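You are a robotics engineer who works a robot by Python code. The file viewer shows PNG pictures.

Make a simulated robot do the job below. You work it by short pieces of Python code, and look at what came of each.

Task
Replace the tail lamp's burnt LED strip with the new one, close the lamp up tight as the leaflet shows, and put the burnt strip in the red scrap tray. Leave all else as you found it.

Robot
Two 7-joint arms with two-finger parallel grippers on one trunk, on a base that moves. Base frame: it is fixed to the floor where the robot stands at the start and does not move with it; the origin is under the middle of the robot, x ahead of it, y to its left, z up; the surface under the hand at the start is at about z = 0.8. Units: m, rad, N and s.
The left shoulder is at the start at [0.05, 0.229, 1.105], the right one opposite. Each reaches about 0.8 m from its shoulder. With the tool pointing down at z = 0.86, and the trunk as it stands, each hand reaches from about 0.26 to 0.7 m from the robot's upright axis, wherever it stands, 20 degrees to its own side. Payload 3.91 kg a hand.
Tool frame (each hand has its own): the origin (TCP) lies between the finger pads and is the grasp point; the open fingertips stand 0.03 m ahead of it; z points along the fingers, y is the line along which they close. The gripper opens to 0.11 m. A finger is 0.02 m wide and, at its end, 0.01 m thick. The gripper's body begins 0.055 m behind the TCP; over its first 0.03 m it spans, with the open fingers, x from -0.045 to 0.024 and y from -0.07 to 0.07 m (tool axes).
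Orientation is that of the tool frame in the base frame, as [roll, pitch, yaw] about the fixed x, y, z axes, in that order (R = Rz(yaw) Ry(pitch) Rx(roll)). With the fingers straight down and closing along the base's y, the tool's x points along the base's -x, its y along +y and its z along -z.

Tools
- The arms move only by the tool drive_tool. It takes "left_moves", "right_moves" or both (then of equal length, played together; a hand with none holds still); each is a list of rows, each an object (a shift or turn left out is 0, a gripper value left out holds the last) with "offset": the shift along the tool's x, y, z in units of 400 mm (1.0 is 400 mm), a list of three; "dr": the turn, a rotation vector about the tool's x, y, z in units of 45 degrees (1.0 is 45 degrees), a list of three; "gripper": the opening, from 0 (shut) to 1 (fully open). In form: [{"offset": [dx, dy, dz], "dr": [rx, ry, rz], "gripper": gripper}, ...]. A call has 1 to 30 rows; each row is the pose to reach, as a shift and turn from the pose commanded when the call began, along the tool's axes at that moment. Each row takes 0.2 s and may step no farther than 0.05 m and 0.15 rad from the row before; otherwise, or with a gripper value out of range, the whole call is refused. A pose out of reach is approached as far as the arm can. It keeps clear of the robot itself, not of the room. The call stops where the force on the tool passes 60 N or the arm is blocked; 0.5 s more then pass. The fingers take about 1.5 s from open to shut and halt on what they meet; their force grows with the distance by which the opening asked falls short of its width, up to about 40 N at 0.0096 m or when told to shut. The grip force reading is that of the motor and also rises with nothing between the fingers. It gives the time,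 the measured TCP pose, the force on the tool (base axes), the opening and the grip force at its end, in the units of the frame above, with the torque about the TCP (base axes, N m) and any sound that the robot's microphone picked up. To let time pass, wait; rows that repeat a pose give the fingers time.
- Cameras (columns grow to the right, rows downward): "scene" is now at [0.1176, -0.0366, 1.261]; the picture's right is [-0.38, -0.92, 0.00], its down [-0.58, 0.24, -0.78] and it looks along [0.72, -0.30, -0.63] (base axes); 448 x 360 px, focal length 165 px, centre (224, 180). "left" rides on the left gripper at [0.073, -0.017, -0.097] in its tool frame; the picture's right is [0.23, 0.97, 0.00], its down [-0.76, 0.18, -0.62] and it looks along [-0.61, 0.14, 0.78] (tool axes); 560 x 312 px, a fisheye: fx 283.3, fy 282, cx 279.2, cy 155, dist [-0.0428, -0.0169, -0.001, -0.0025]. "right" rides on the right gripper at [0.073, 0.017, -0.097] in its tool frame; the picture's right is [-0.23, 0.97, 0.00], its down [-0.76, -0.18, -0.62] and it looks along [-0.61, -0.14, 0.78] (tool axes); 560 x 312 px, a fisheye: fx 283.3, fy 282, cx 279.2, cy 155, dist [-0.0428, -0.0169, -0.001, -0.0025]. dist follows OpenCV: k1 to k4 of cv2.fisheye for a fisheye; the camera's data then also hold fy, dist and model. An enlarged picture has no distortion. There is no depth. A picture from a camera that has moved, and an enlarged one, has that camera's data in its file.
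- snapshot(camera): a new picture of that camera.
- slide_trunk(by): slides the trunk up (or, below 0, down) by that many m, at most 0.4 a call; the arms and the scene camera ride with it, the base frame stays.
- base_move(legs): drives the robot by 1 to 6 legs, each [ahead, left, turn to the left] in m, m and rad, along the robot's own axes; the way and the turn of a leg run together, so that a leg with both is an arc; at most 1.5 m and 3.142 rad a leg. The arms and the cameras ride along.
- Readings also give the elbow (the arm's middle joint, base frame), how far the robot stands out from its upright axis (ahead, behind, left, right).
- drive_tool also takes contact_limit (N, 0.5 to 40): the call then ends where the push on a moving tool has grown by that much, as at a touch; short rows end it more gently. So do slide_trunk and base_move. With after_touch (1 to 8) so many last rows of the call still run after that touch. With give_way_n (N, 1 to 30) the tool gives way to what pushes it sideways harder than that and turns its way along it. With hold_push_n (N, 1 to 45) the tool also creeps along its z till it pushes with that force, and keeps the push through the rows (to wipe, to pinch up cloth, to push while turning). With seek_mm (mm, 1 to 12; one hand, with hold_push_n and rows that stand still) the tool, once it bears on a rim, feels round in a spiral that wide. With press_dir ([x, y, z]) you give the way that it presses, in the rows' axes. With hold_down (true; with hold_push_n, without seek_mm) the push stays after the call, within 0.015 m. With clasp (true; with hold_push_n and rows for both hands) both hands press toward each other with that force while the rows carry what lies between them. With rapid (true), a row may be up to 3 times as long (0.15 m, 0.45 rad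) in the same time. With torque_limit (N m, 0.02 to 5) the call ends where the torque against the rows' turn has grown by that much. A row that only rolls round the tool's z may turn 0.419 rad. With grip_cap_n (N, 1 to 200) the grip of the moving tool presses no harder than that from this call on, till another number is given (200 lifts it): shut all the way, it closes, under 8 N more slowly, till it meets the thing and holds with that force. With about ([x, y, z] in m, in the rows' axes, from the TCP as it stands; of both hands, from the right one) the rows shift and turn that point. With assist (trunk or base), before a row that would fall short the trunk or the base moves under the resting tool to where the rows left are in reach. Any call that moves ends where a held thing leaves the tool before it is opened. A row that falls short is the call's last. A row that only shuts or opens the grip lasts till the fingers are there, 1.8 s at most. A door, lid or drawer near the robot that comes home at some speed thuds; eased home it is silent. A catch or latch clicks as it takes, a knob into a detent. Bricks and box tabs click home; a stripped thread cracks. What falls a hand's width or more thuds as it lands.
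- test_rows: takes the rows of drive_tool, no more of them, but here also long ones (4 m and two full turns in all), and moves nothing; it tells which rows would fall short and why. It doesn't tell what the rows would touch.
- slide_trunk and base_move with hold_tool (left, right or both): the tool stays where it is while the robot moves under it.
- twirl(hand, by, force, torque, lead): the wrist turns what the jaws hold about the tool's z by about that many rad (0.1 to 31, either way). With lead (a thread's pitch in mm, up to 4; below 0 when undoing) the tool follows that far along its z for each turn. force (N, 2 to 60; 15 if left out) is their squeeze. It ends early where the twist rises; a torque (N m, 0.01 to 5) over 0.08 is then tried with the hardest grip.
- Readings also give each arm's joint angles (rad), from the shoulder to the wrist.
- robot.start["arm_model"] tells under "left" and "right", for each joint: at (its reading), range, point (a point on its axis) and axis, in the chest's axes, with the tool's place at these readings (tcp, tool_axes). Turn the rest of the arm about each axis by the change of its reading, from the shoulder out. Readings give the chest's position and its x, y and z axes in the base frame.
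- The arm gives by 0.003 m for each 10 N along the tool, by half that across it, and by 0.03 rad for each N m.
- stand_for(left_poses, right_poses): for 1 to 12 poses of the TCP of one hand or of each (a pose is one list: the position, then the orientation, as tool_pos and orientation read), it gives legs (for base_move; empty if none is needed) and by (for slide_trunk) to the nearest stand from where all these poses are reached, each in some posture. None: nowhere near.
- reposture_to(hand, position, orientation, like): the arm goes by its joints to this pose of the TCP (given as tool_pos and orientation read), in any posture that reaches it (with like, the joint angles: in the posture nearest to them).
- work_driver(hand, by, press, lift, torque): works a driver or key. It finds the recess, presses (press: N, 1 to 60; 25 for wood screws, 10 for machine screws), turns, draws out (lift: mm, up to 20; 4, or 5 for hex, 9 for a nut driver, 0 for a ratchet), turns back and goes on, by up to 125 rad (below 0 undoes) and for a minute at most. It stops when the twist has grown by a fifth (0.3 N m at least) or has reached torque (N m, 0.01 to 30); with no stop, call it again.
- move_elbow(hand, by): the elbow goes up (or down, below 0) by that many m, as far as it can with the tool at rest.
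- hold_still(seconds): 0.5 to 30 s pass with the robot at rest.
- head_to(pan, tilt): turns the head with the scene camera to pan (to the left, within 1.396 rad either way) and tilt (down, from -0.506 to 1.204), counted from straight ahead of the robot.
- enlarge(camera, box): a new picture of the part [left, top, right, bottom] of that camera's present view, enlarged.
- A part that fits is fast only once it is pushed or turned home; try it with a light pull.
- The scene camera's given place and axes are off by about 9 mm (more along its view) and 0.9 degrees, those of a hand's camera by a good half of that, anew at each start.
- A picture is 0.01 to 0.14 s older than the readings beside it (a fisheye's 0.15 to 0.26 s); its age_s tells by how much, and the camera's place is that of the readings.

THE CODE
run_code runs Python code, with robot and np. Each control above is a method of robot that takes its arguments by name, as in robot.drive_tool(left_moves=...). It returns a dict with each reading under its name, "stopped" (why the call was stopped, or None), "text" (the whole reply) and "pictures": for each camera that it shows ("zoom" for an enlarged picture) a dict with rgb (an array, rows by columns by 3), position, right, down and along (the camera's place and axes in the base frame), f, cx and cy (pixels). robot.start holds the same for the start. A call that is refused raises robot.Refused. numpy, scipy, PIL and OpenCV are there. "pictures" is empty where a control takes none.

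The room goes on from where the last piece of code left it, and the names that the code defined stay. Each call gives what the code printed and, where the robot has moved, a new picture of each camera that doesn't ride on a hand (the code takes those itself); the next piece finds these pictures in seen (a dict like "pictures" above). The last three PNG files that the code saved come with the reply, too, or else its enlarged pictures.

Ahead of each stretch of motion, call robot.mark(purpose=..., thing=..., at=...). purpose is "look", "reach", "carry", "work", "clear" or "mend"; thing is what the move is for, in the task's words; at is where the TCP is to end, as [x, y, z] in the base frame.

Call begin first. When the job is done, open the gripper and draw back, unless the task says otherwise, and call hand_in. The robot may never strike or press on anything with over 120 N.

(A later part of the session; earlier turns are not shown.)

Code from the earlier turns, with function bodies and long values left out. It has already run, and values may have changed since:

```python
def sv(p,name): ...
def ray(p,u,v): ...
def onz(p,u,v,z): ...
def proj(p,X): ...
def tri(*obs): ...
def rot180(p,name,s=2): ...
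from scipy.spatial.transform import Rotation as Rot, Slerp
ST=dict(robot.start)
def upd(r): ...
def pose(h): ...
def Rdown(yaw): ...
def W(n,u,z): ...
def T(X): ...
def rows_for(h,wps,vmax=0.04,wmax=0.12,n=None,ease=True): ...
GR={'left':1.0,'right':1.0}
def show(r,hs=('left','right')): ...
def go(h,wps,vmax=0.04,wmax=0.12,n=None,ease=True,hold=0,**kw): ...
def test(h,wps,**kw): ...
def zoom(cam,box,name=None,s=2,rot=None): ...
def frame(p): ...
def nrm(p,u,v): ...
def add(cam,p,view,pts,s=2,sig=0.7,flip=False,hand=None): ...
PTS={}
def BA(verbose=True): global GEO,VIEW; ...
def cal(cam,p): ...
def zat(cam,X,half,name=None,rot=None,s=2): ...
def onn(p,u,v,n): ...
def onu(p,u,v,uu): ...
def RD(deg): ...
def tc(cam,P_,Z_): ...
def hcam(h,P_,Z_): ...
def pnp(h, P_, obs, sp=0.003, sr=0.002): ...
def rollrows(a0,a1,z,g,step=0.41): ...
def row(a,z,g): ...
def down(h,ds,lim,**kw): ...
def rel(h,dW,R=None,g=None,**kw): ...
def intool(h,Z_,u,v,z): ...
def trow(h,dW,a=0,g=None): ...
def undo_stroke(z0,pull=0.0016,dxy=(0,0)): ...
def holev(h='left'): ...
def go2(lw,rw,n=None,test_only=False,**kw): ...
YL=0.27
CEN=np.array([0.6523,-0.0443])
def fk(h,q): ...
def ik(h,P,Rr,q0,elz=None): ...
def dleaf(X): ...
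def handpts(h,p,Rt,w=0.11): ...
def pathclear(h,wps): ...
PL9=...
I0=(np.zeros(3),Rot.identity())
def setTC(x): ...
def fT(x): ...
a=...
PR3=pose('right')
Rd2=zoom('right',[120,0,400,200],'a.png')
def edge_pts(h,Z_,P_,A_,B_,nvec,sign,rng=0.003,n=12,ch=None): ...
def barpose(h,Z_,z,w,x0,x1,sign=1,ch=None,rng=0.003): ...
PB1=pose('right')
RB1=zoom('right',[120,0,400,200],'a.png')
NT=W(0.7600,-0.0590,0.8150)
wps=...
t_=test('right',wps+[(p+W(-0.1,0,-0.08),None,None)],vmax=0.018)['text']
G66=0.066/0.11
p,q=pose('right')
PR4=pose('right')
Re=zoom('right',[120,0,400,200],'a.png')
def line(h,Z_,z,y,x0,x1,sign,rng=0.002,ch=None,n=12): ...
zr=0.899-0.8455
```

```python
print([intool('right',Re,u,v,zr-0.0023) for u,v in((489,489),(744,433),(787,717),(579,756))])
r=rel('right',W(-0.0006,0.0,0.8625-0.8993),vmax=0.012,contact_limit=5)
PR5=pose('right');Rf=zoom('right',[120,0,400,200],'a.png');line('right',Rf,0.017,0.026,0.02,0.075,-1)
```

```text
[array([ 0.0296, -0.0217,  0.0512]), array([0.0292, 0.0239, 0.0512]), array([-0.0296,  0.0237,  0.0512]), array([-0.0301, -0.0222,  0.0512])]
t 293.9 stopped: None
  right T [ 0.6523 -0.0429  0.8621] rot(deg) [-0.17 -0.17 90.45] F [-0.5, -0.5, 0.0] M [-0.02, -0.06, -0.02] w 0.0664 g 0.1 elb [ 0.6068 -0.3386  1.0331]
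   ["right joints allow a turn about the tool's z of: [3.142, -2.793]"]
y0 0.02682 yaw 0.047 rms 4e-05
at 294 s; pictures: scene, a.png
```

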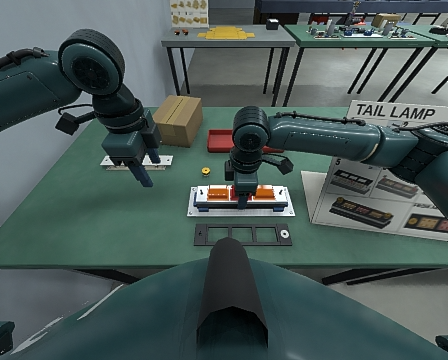

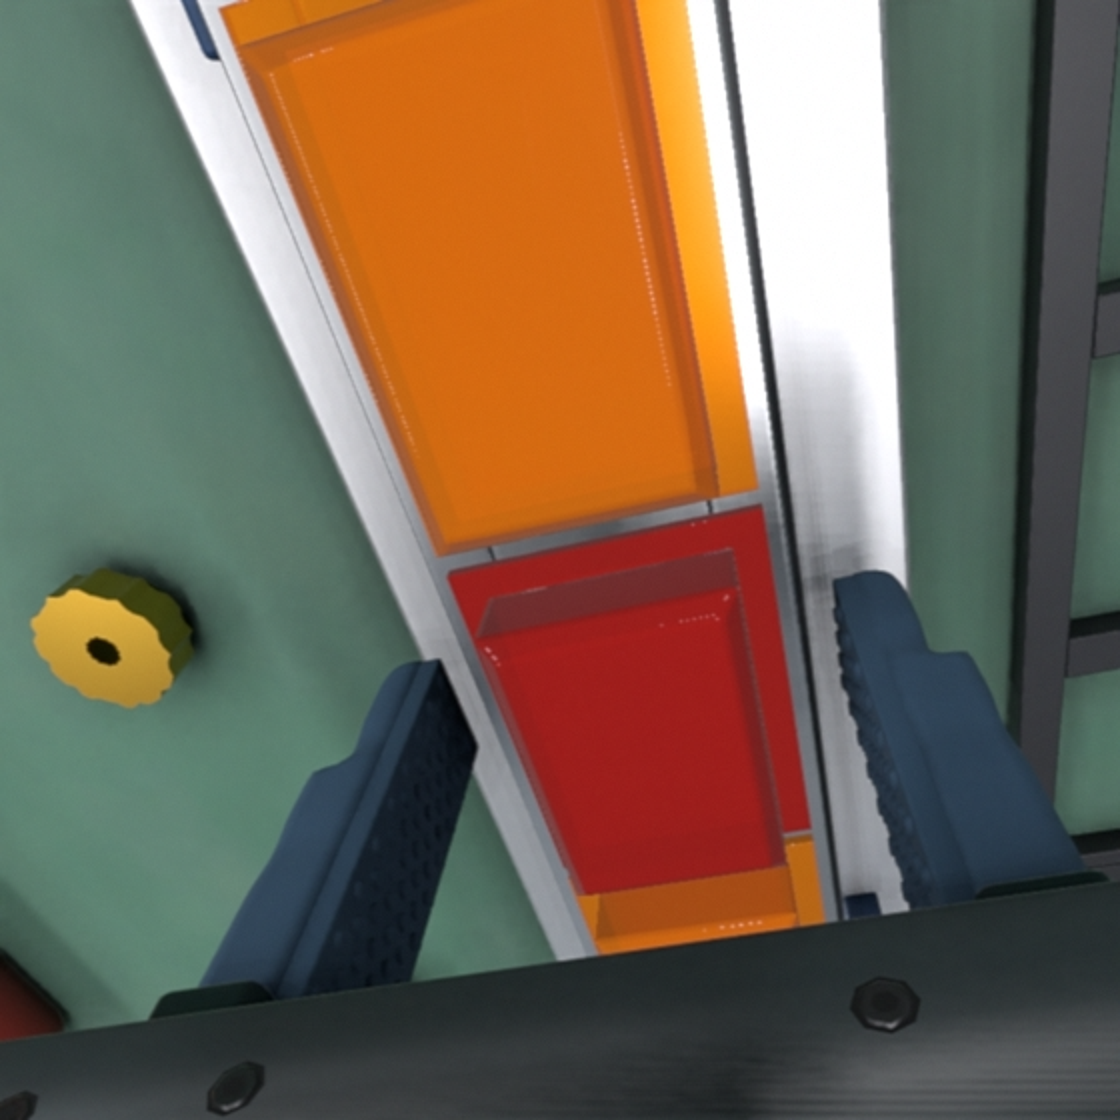

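```python
rw_=trow('right',W(-0.0008,0,0));rw2=dict(rw_);rw2['gripper']=0.0
r=upd(robot.drive_tool(right_moves=[rw_,rw2],grip_cap_n=28));GR['right']=0;show(r,('right',))
PF0=pose('right');RF0=zoom('right',[120,0,400,200]);line('right',RF0,0.017,0.026,0.02,0.075,-1);SF0=zoom('scene',[185,160,305,225]);LF0=zoom('left',[200,110,330,230])
robot.mark(purpose='carry',thing='reflector with lenses',at=list(W(0.565,-0.28,0.95)))
r=down('right',[-0.002,-0.005,-0.010,-0.015,-0.02,-0.025,-0.03,-0.035,-0.04,-0.043],3.5)
PF1=pose('right');RF1=zoom('right',[120,0,400,200],'a.png');line('right',RF1,0.017,0.026,0.02,0.075,-1)
LF1=zoom('left',[200,110,330,230],'b.png');SF1=zoom('scene',[185,150,305,225],'c.png')
```

```text
t 295.4 stopped: None
  right T [ 0.6518 -0.0442  0.8607] rot(deg) [-0.17 -0.17 90.45] F [0.8, 0.6, -0.5] M [-0.01, 0.01, 0.01] w 0.0508 g 23.1 elb [ 0.6037 -0.3414  1.0328]
   ["right joints allow a turn about the tool's z of: [3.142, -2.793]"]
y0 0.02588 yaw 0.008 rms 5e-05
t 297.9 stopped: None
  right T [ 0.6515 -0.0445  0.906 ] rot(deg) [-0.17 -0.17 90.45] F [-0.3, -0.3, -1.2] M [-0.02, -0.01, 0.01] w 0.0508 g 23.6 elb [ 0.61   -0.3402  1.0542]
   ["right joints allow a turn about the tool's z of: [3.142, -2.793]"]
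y0 0.02544 yaw 0.321 rms 4e-05
at 298 s; pictures: scene, a.png, b.png, c.png
```

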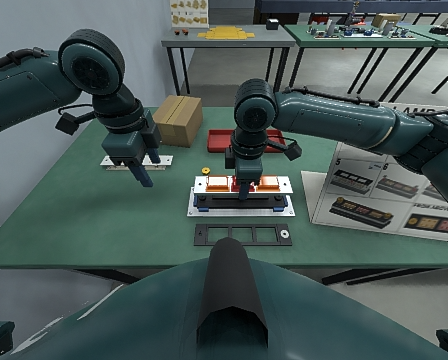

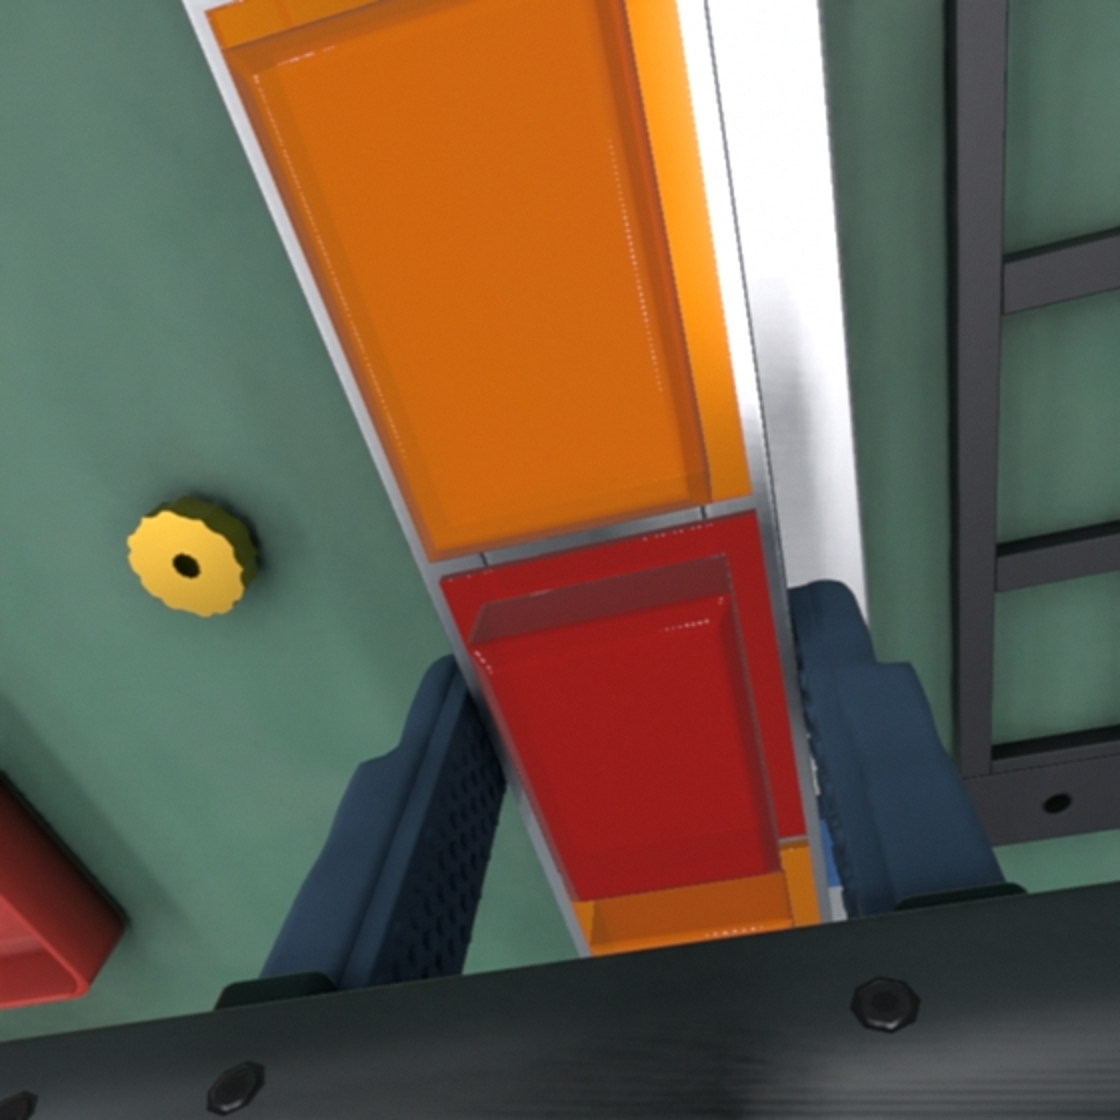

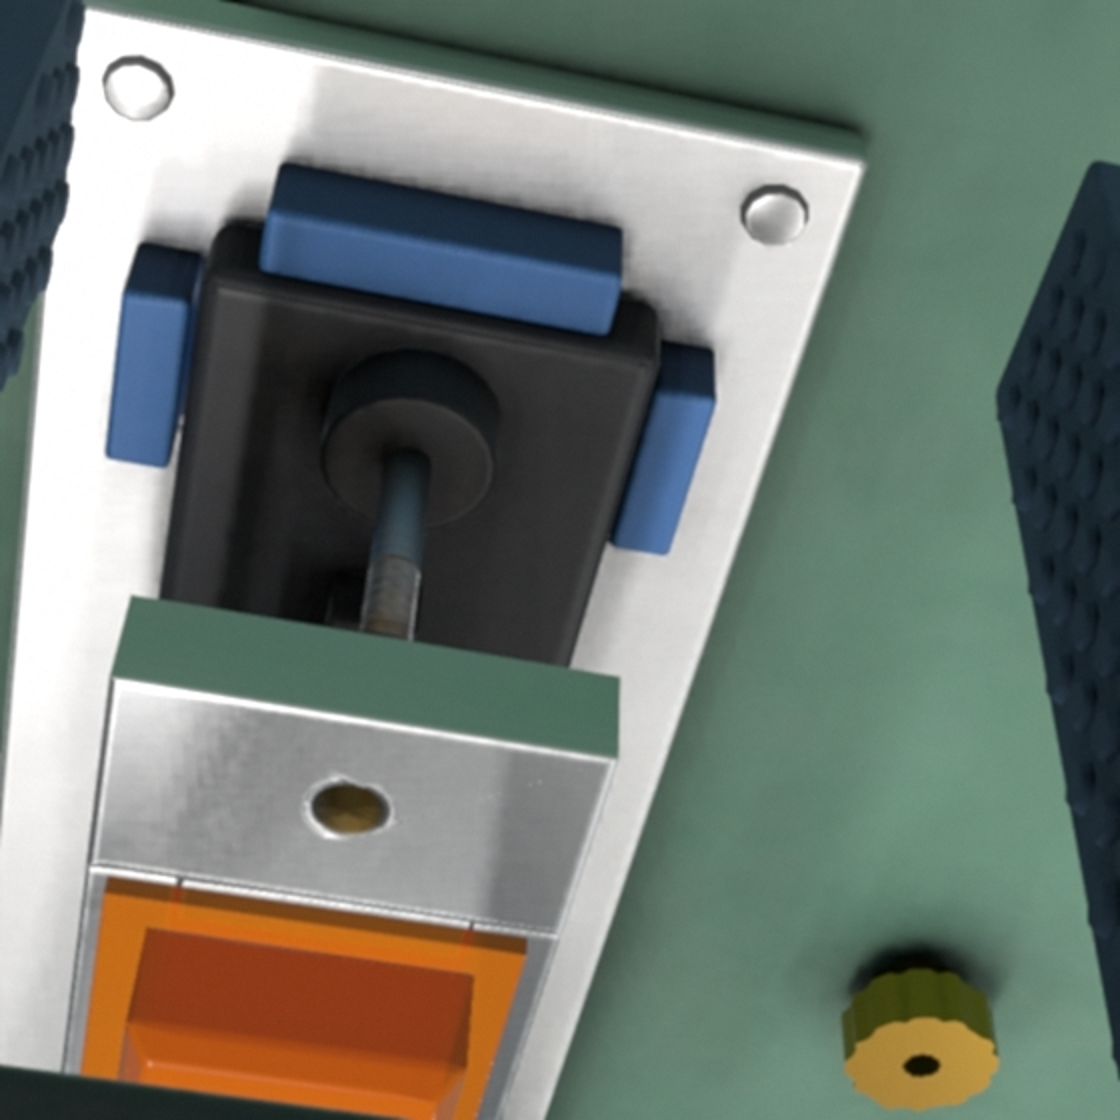

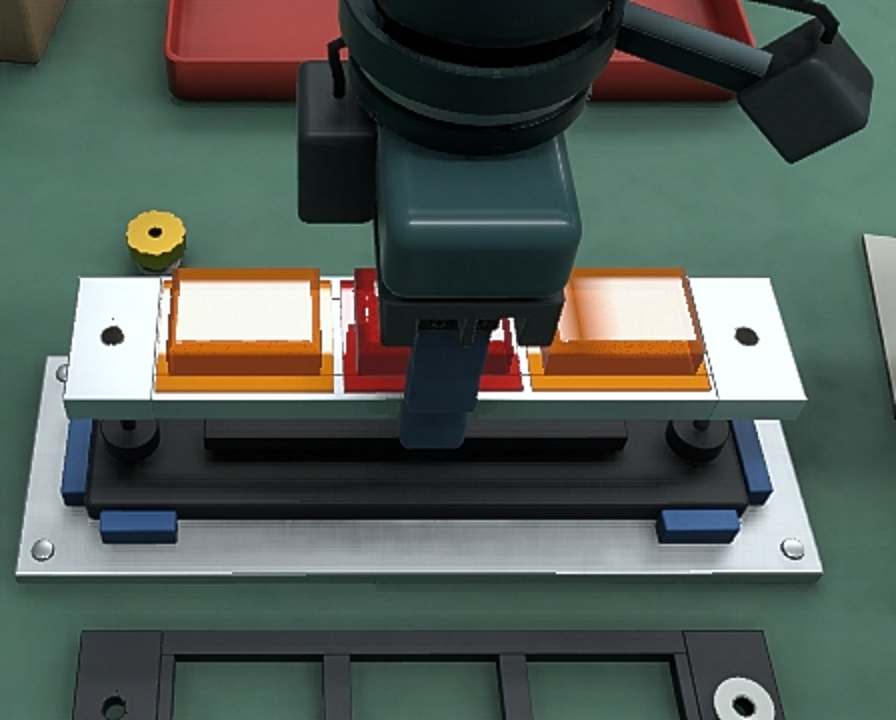

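```python
Lc=zat('left',W(0.652,0.078,0.877),34,'a.png');Se=zat('scene',W(0.64,0.06,0.86),24,'b.png');Rg=zoom('right',[150,0,330,60],'c.png')
h=hcam('left',a if False else PL9,LF1)
print('boss',T(onu(h,407/2,460/2,0.0642)),T(onu(h,409/2,398/2,0.0642+0.0115)))
```

```text
boss [0.6509 0.0642 0.8316] [0.6495 0.0757 0.8339]
at 298 s; pictures: a.png, b.png, c.png
```

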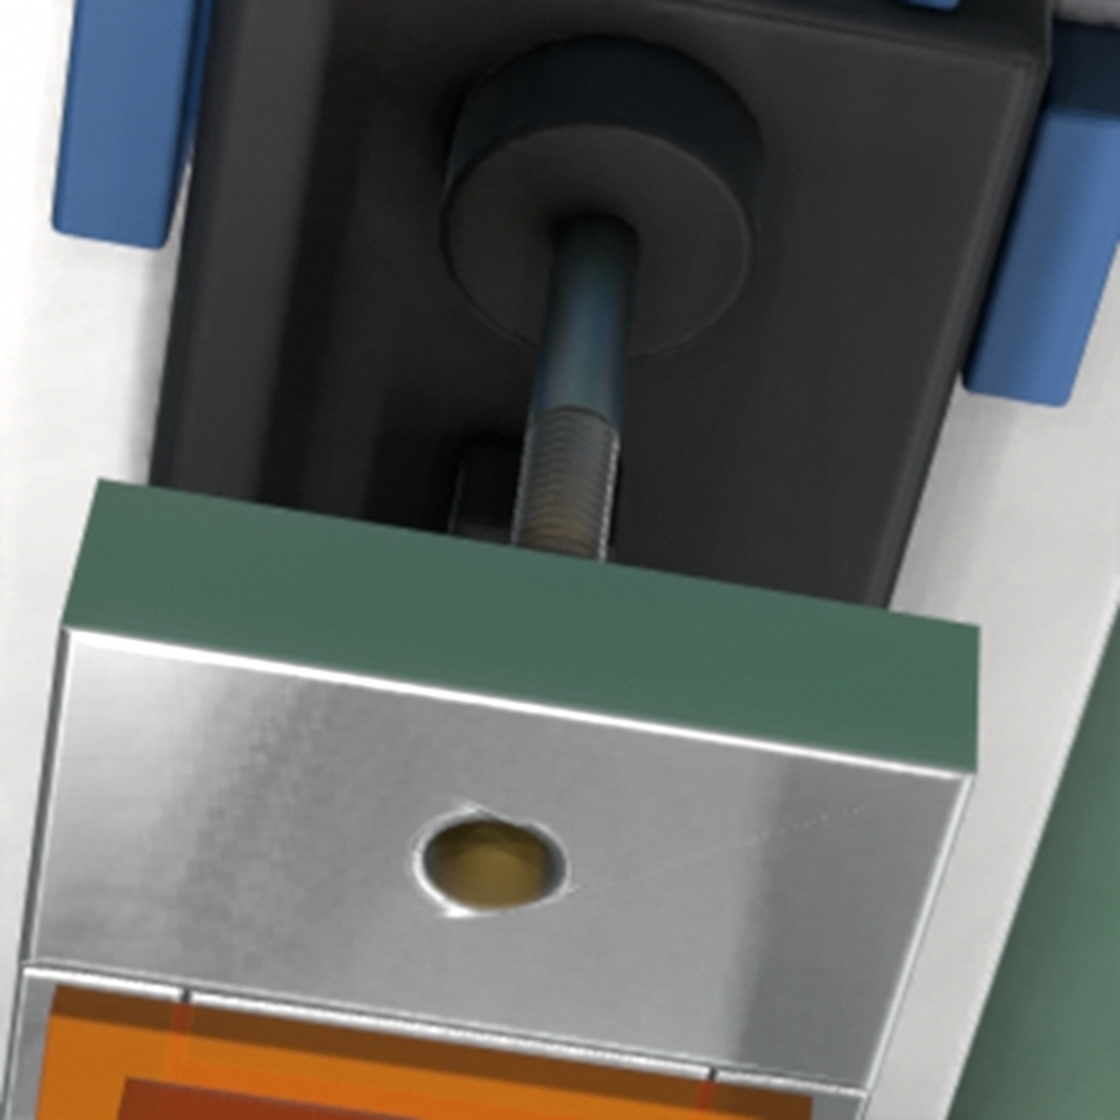

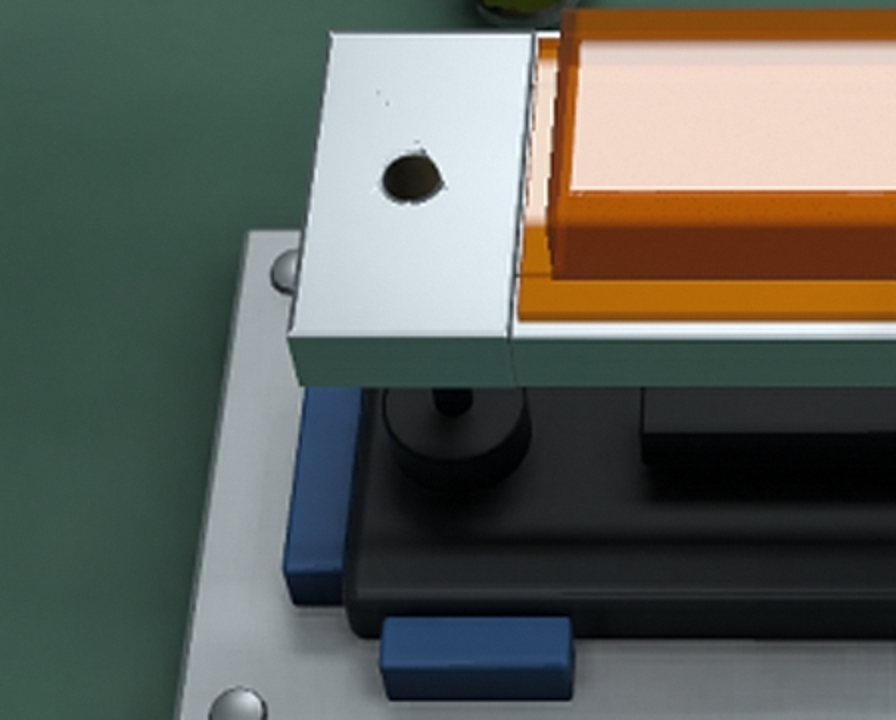

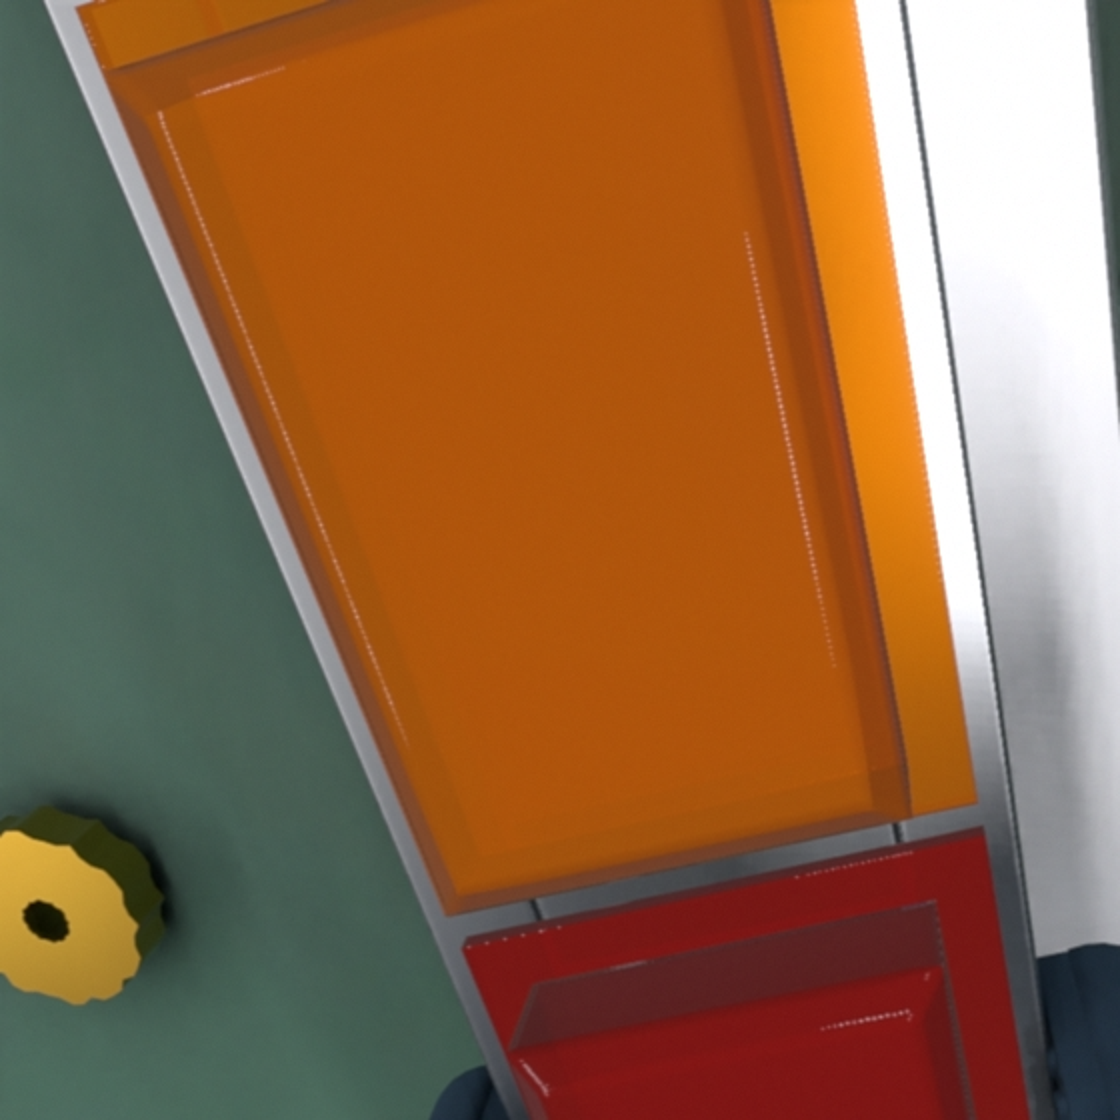

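```python
def tiltL(deg,yaw=-90+YL): return RD(yaw)*Rot.from_euler('y',-np.radians(deg))
print(T(tiltL(55).apply([0,0,1])),T(tiltL(55).apply([1,0,0])))
wps=[(W(0.655,0.17,0.878),tiltL(55),0.075/0.11)]
t_=test('left',wps)['text']
qq,e=ik('left',wps[0][0],wps[0][1],np.array(ST['left_joint angles']));print(qq,e,T(fk('left',qq)[2][3]),min(x[2] for x in handpts('left',wps[0][0],wps[0][1])))
if t_.startswith('every row'):
    robot.mark(purpose='look',thing='burnt LED strip',at=list(wps[0][0]))
    r=go('left',wps)
    PL10=pose('left');Ld=zat('left',W(0.652,0.06,0.872),45,'a.png',rot=180);Le=zoom('left',[130,60,430,260],'b.png',rot=180)
```

```text
[ 0.0039 -0.8191 -0.5736] [-0.0027  0.5736 -0.8192]
every row is in reach
[ 0.8426  1.2191 -1.1116  2.006   2.1261 -0.9016 -1.1804] 6.600153808390211e-05 [0.4232 0.514  1.0265] 0.8526011864665787
t 300.5 stopped: None
  left T [0.6549 0.1708 0.8775] rot(deg) [-52.45 -30.31 -81.83] F [0.7, 0.1, 0.6] M [0.03, -0.02, 0.01] w 0.0749 g 0.0 elb [0.4192 0.516  1.0249]
   ["left joints allow a turn about the tool's z of: [1.92, -4.363]"]
at 301 s; pictures: scene, a.png, b.png
```

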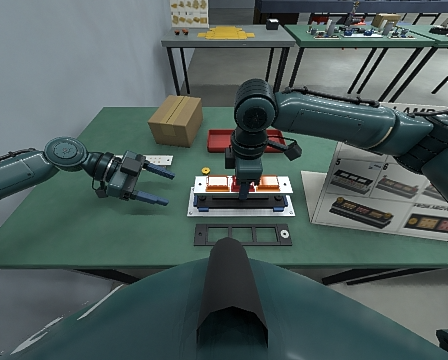

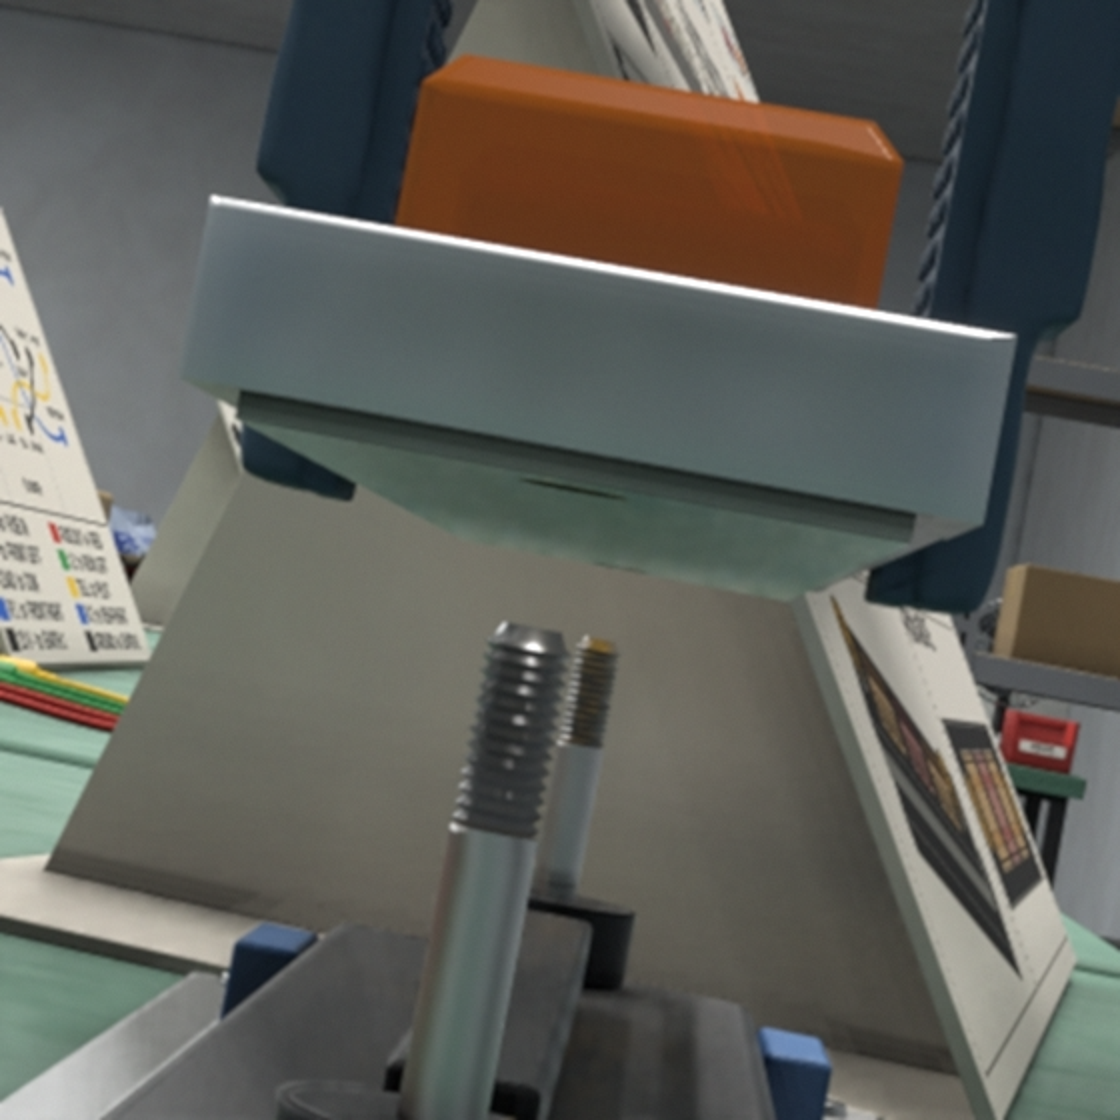

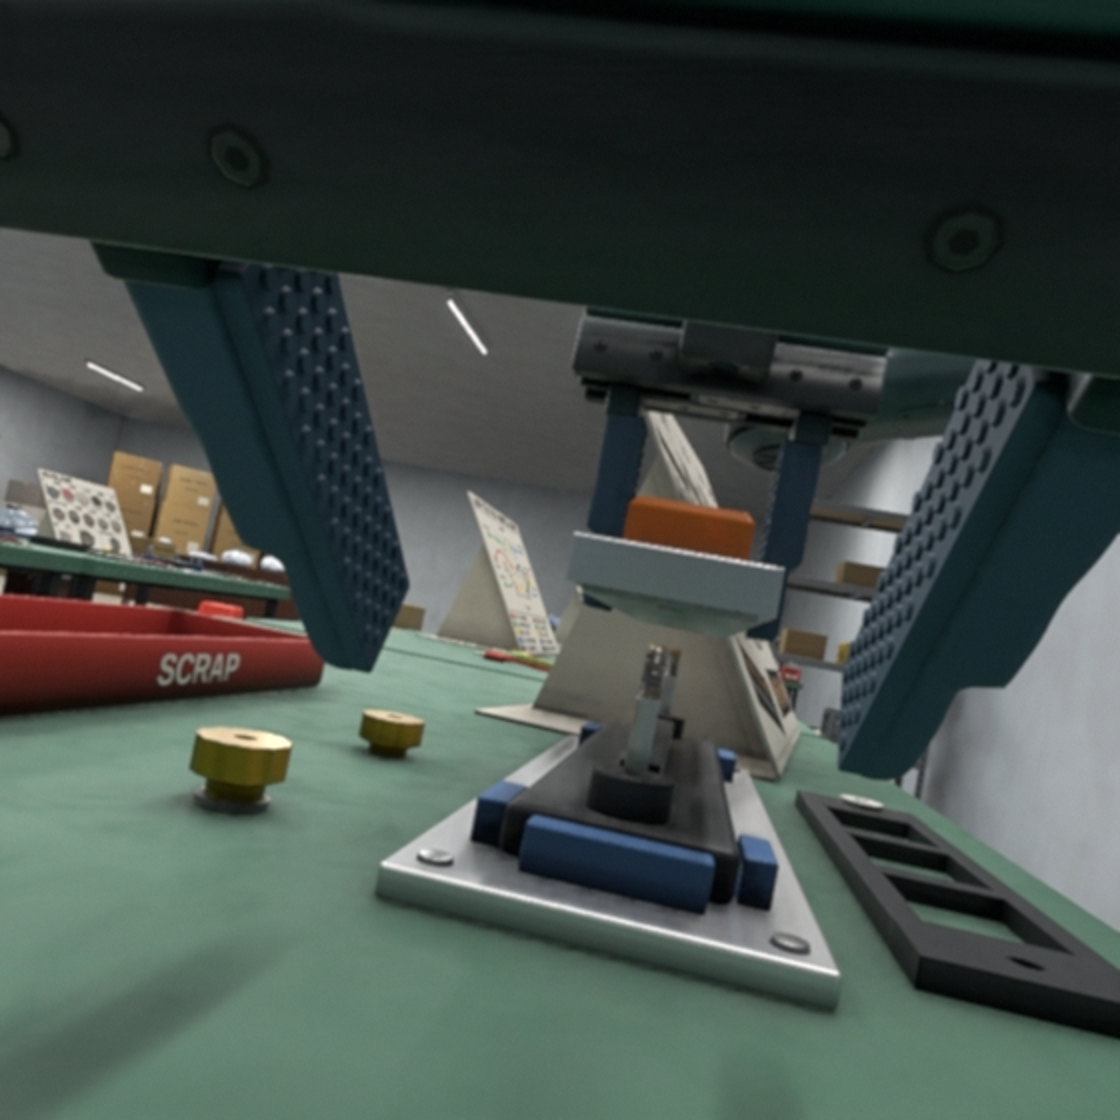

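```python
def fl(u,v,Z_): 
    H,Wd=Z_['rgb'].shape[:2];return Wd-u/2,H-v/2
a=pnp('left',PL10,[(Le,PTS[k_],1120-u,1120-v) for k_,(u,v) in dict(rBL=(435,856),rFL=(790,942)).items()]+[(Le,NT,1120-393,1120-717),(Ld,W(0.6524,0.0642,0.8654),1120-533,1120-626)],sp=0.001);print(T(a[0]));PL10c=a
h=hcam('left',a,Ld)
for nm,(u,v),uu in(('tipL',(533,626),0.0642),('tipR',(597,641),-0.152),('holeL',(573,488),0.0642),('holeLa',(522,480),0.0642),('holeLb',(628,497),0.0642),('holeR',(622,568),-0.152),('strip end B low',(236,418),0.0765),('strip end B up',(241,391),0.0765),('strip end F low',(913,541),0.0765),('strip end F up',(915,513),0.0765),('refl B',(183,378),0.078),('refl F',(983,523),0.078),('strip far B',(452,543),-0.165),('strip far F',(795,601),-0.165),('finger B',(352,499),-0.034),('finger F',(868,602),-0.034)):
    print(nm,T(onu(h,*fl(u,v,Ld),uu)))
sf=cal('scene',SF1)
print([T(onz(sf,u/2,v/2,0.8895)) for u,v in((112,335),(746,336))])
Lf=zat('left',W(0.652,0.0,0.870),16,'a.png',rot=180)
```

```text
pnp d(T) [ 0.0011  0.0008 -0.001 ] rot [-0.0007  0.     -0.0001] res [-0.4 -1.1  0.6 -0.8 -0.6  0.5  0.4  1. ]
[0.656  0.1715 0.8765]
tipL [0.6523 0.0642 0.8652]
tipR [ 0.6534 -0.152   0.8646]
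holeL [0.6513 0.0642 0.8749]
holeLa [0.6548 0.0642 0.8748]
holeLb [0.6476 0.0642 0.875 ]
holeR [ 0.6519 -0.152   0.8746]
strip end B low [0.6732 0.0765 0.8749]
strip end B up [0.6732 0.0765 0.8767]
strip end F low [0.6292 0.0765 0.875 ]
strip end F up [0.6294 0.0765 0.8768]
refl B [0.6769 0.078  0.8767]
refl F [0.6252 0.078  0.8769]
strip far B [ 0.6754 -0.165   0.8739]
strip far F [ 0.6288 -0.165   0.8748]
finger B [ 0.6763 -0.034   0.8739]
finger F [ 0.6258 -0.034   0.8734]
[array([0.6513, 0.0641, 0.8895]), array([ 0.6518, -0.1519,  0.8895])]
at 301 s; pictures: a.png
```

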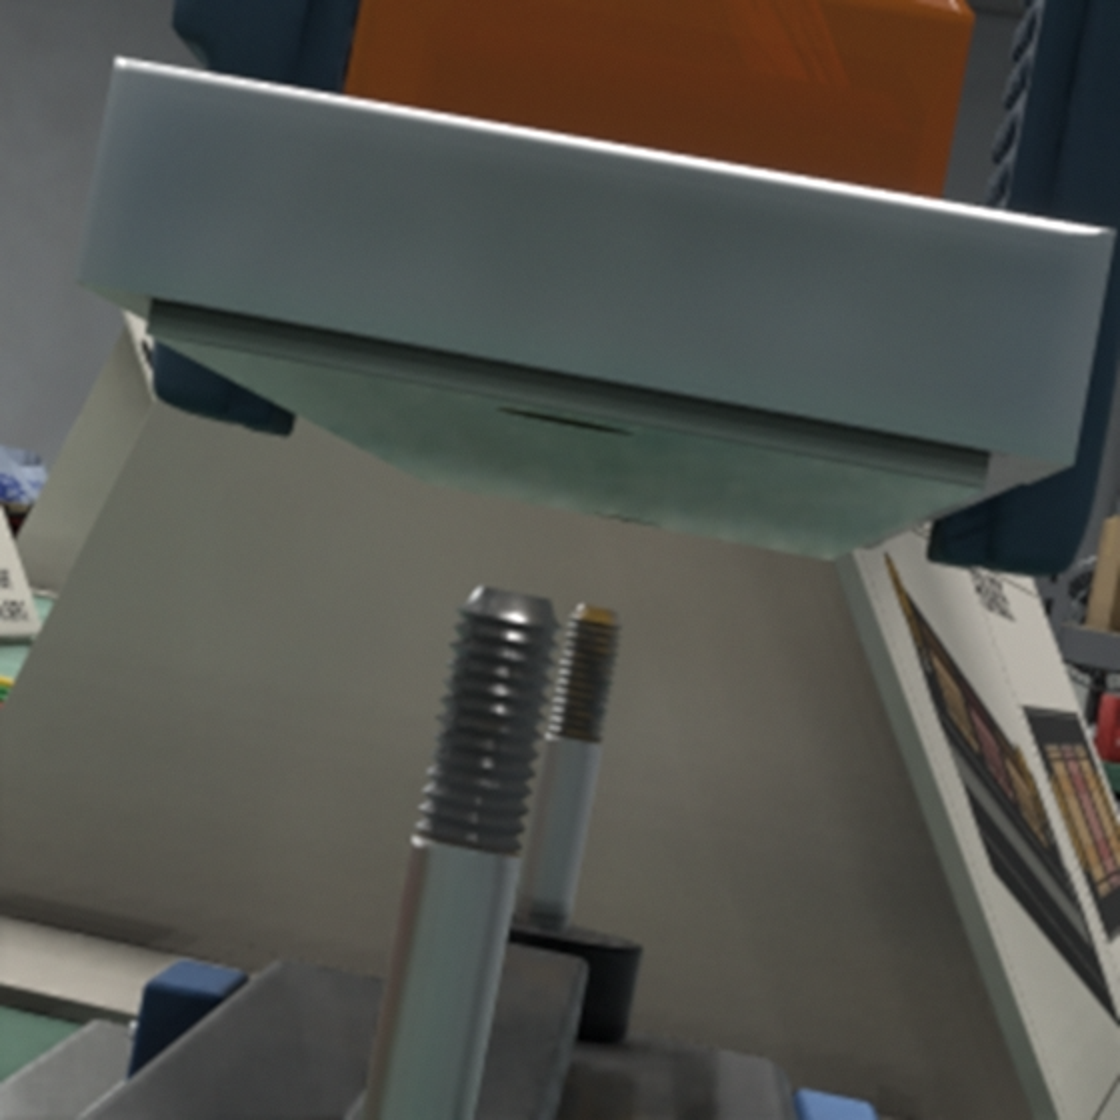

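```python
robot.mark(purpose='mend',thing='burnt LED strip',at=list(pose('right')[0]+W(0.0012,-0.004,-0.0115)))
rows=[trow('right',W(0.0013*min(1,s*2),0,-d)) for s,d in zip(np.linspace(0.2,1,6),(0.003,0.006,0.0085,0.010,0.011,0.0115))]
r=upd(robot.drive_tool(right_moves=rows,contact_limit=2.5));show(r,('right',))
Lf2=zat('left',W(0.652,0.0,0.866),16,'a.png',rot=180);SF2=zoom('scene',[185,150,305,225],'c.png')
```

```text
t 302.0 stopped: None
  right T [ 0.6522 -0.0437  0.8927] rot(deg) [-0.17 -0.17 90.45] F [0.3, -0.2, -1.4] M [-0.03, -0.02, 0.02] w 0.0508 g 23.6 elb [ 0.6085 -0.3399  1.0501]
   ["right joints allow a turn about the tool's z of: [3.142, -2.793]"]
at 302 s; pictures: scene, a.png, c.png
```

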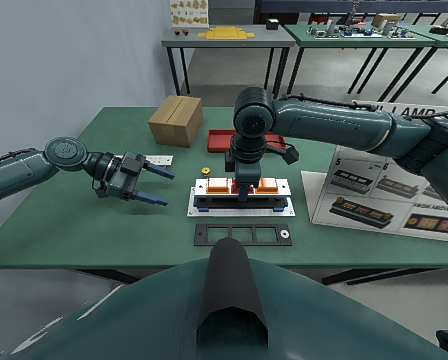

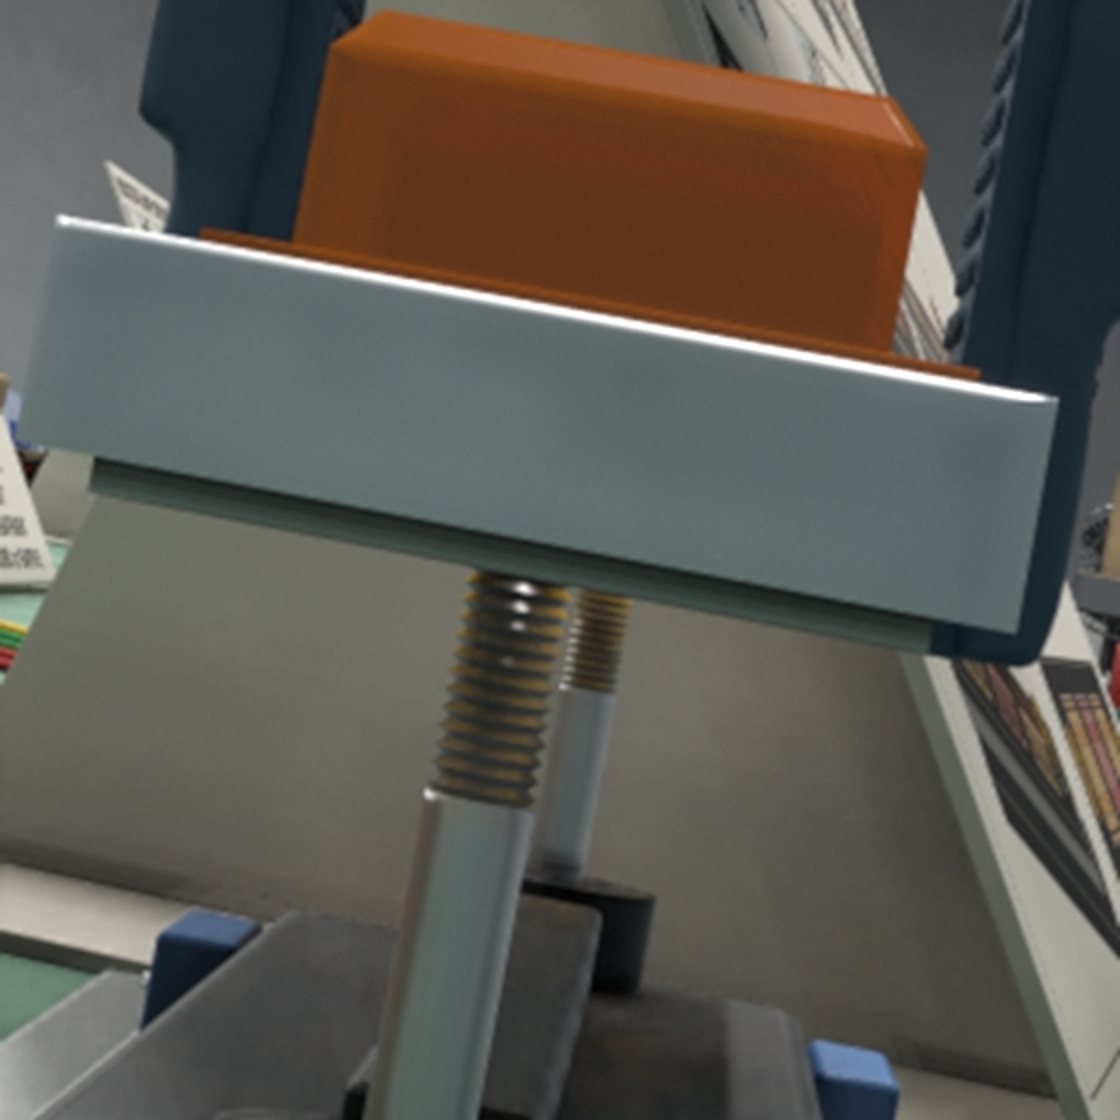

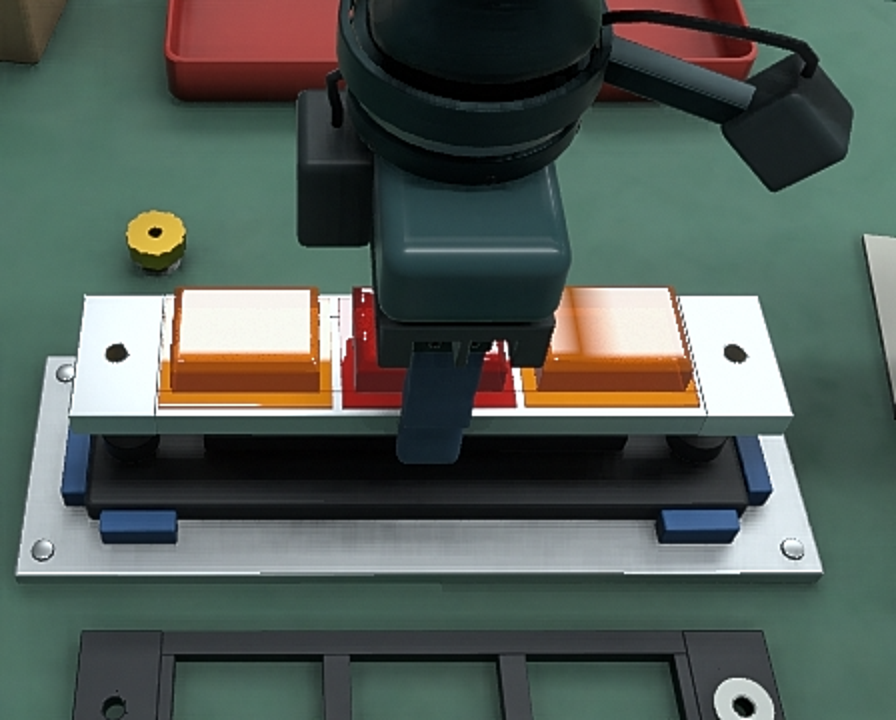

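```python
rows=[trow('right',W(0,-d,0)) for d in(0.001,0.002,0.003,0.004)]
r=upd(robot.drive_tool(right_moves=rows+[rows[-1]]*2,contact_limit=5));show(r,('right',));print(r.get('right_mean force'))
Lf3=zat('left',W(0.652,0.0,0.860),25,'a.png',rot=180);SF3=zoom('scene',[185,150,305,225],'c.png')
```

```text
t 303.6 stopped: stopped in row 6 (right hand): the force on the tool changed by as much as was asked; the commanded pose now lies on the row's line, as far along as the tool got
  right T [ 0.6518 -0.0457  0.893 ] rot(deg) [-0.17 -0.54 90.33] F [1.3, 0.8, -0.7] M [-0.06, 0.01, 0.03] w 0.0508 g 23.0 elb [ 0.6078 -0.3396  1.0494]
   ["right joints allow a turn about the tool's z of: [3.142, -2.793]", "stopped in row 6 (right hand): the force on the tool changed by as much as was asked; the commanded pose now lies on the row's line, as far along as the tool got"]
[0.27, 4.21, -1.13]
at 304 s; pictures: scene, a.png, c.png
```

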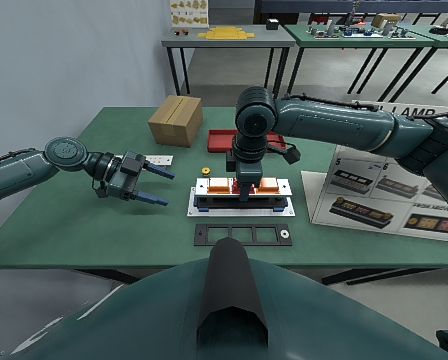

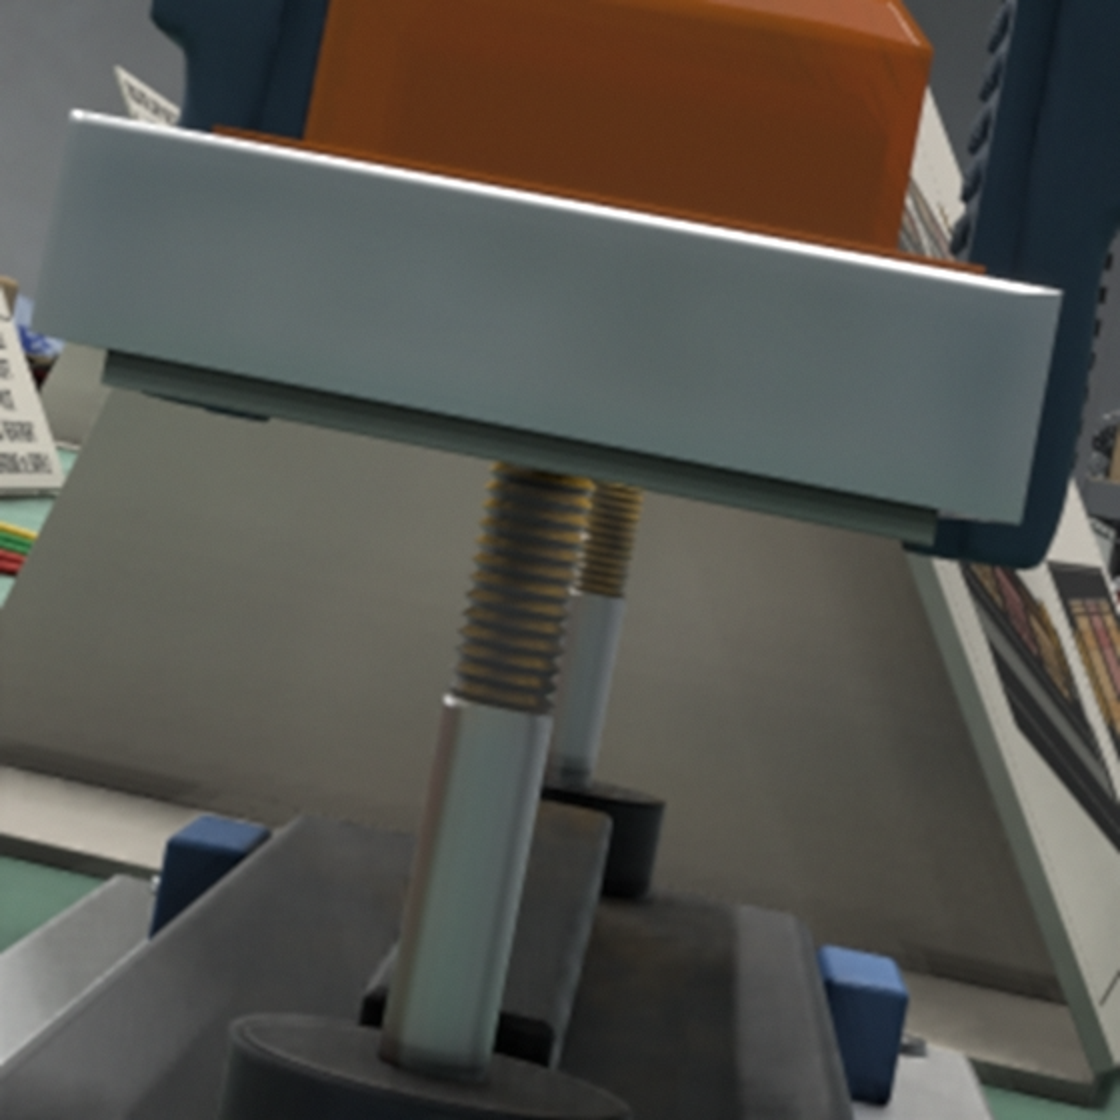

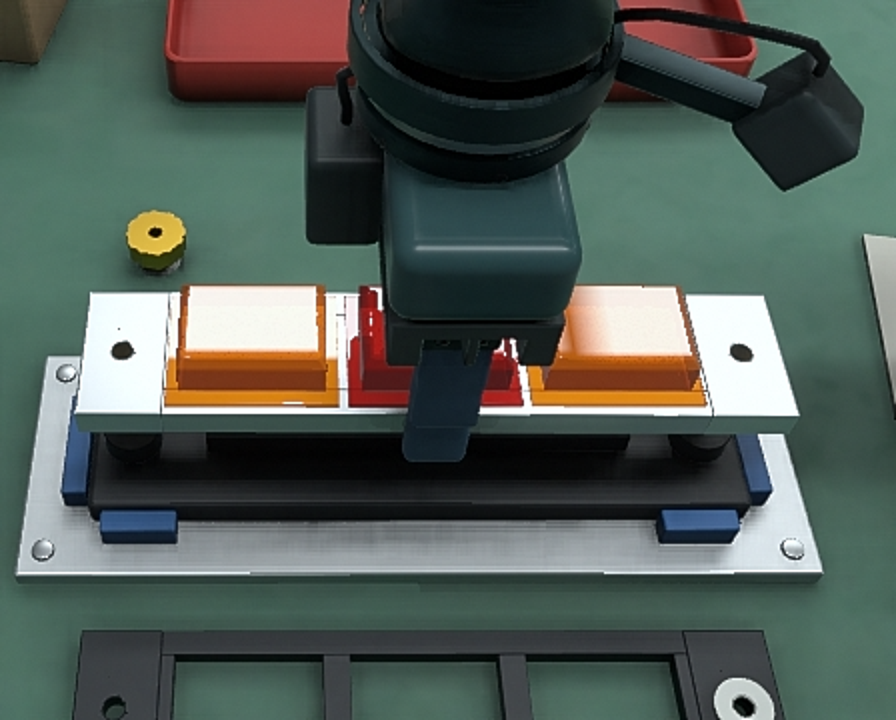

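```python
r=upd(robot.hold_still(seconds=20));show(r,('right',));print(r.get('right_mean force'))
Lf4=zat('left',W(0.652,0.0,0.860),25,'a.png',rot=180);Lg=zat('left',W(0.76,0.064,0.808),16,'b.png',rot=180);Rh=zoom('right',[120,0,400,200],'c.png')
```

```text
t 323.6 stopped: None
  right T [ 0.6517 -0.0457  0.8928] rot(deg) [-0.06 -0.48 90.33] F [0.7, 1.4, -1.2] M [0.09, 0.01, 0.02] w 0.0508 g 22.8 elb [ 0.6078 -0.3396  1.0494]
[0.23, 0.91, -1.51]
at 324 s; pictures: scene, a.png, b.png, c.png
```

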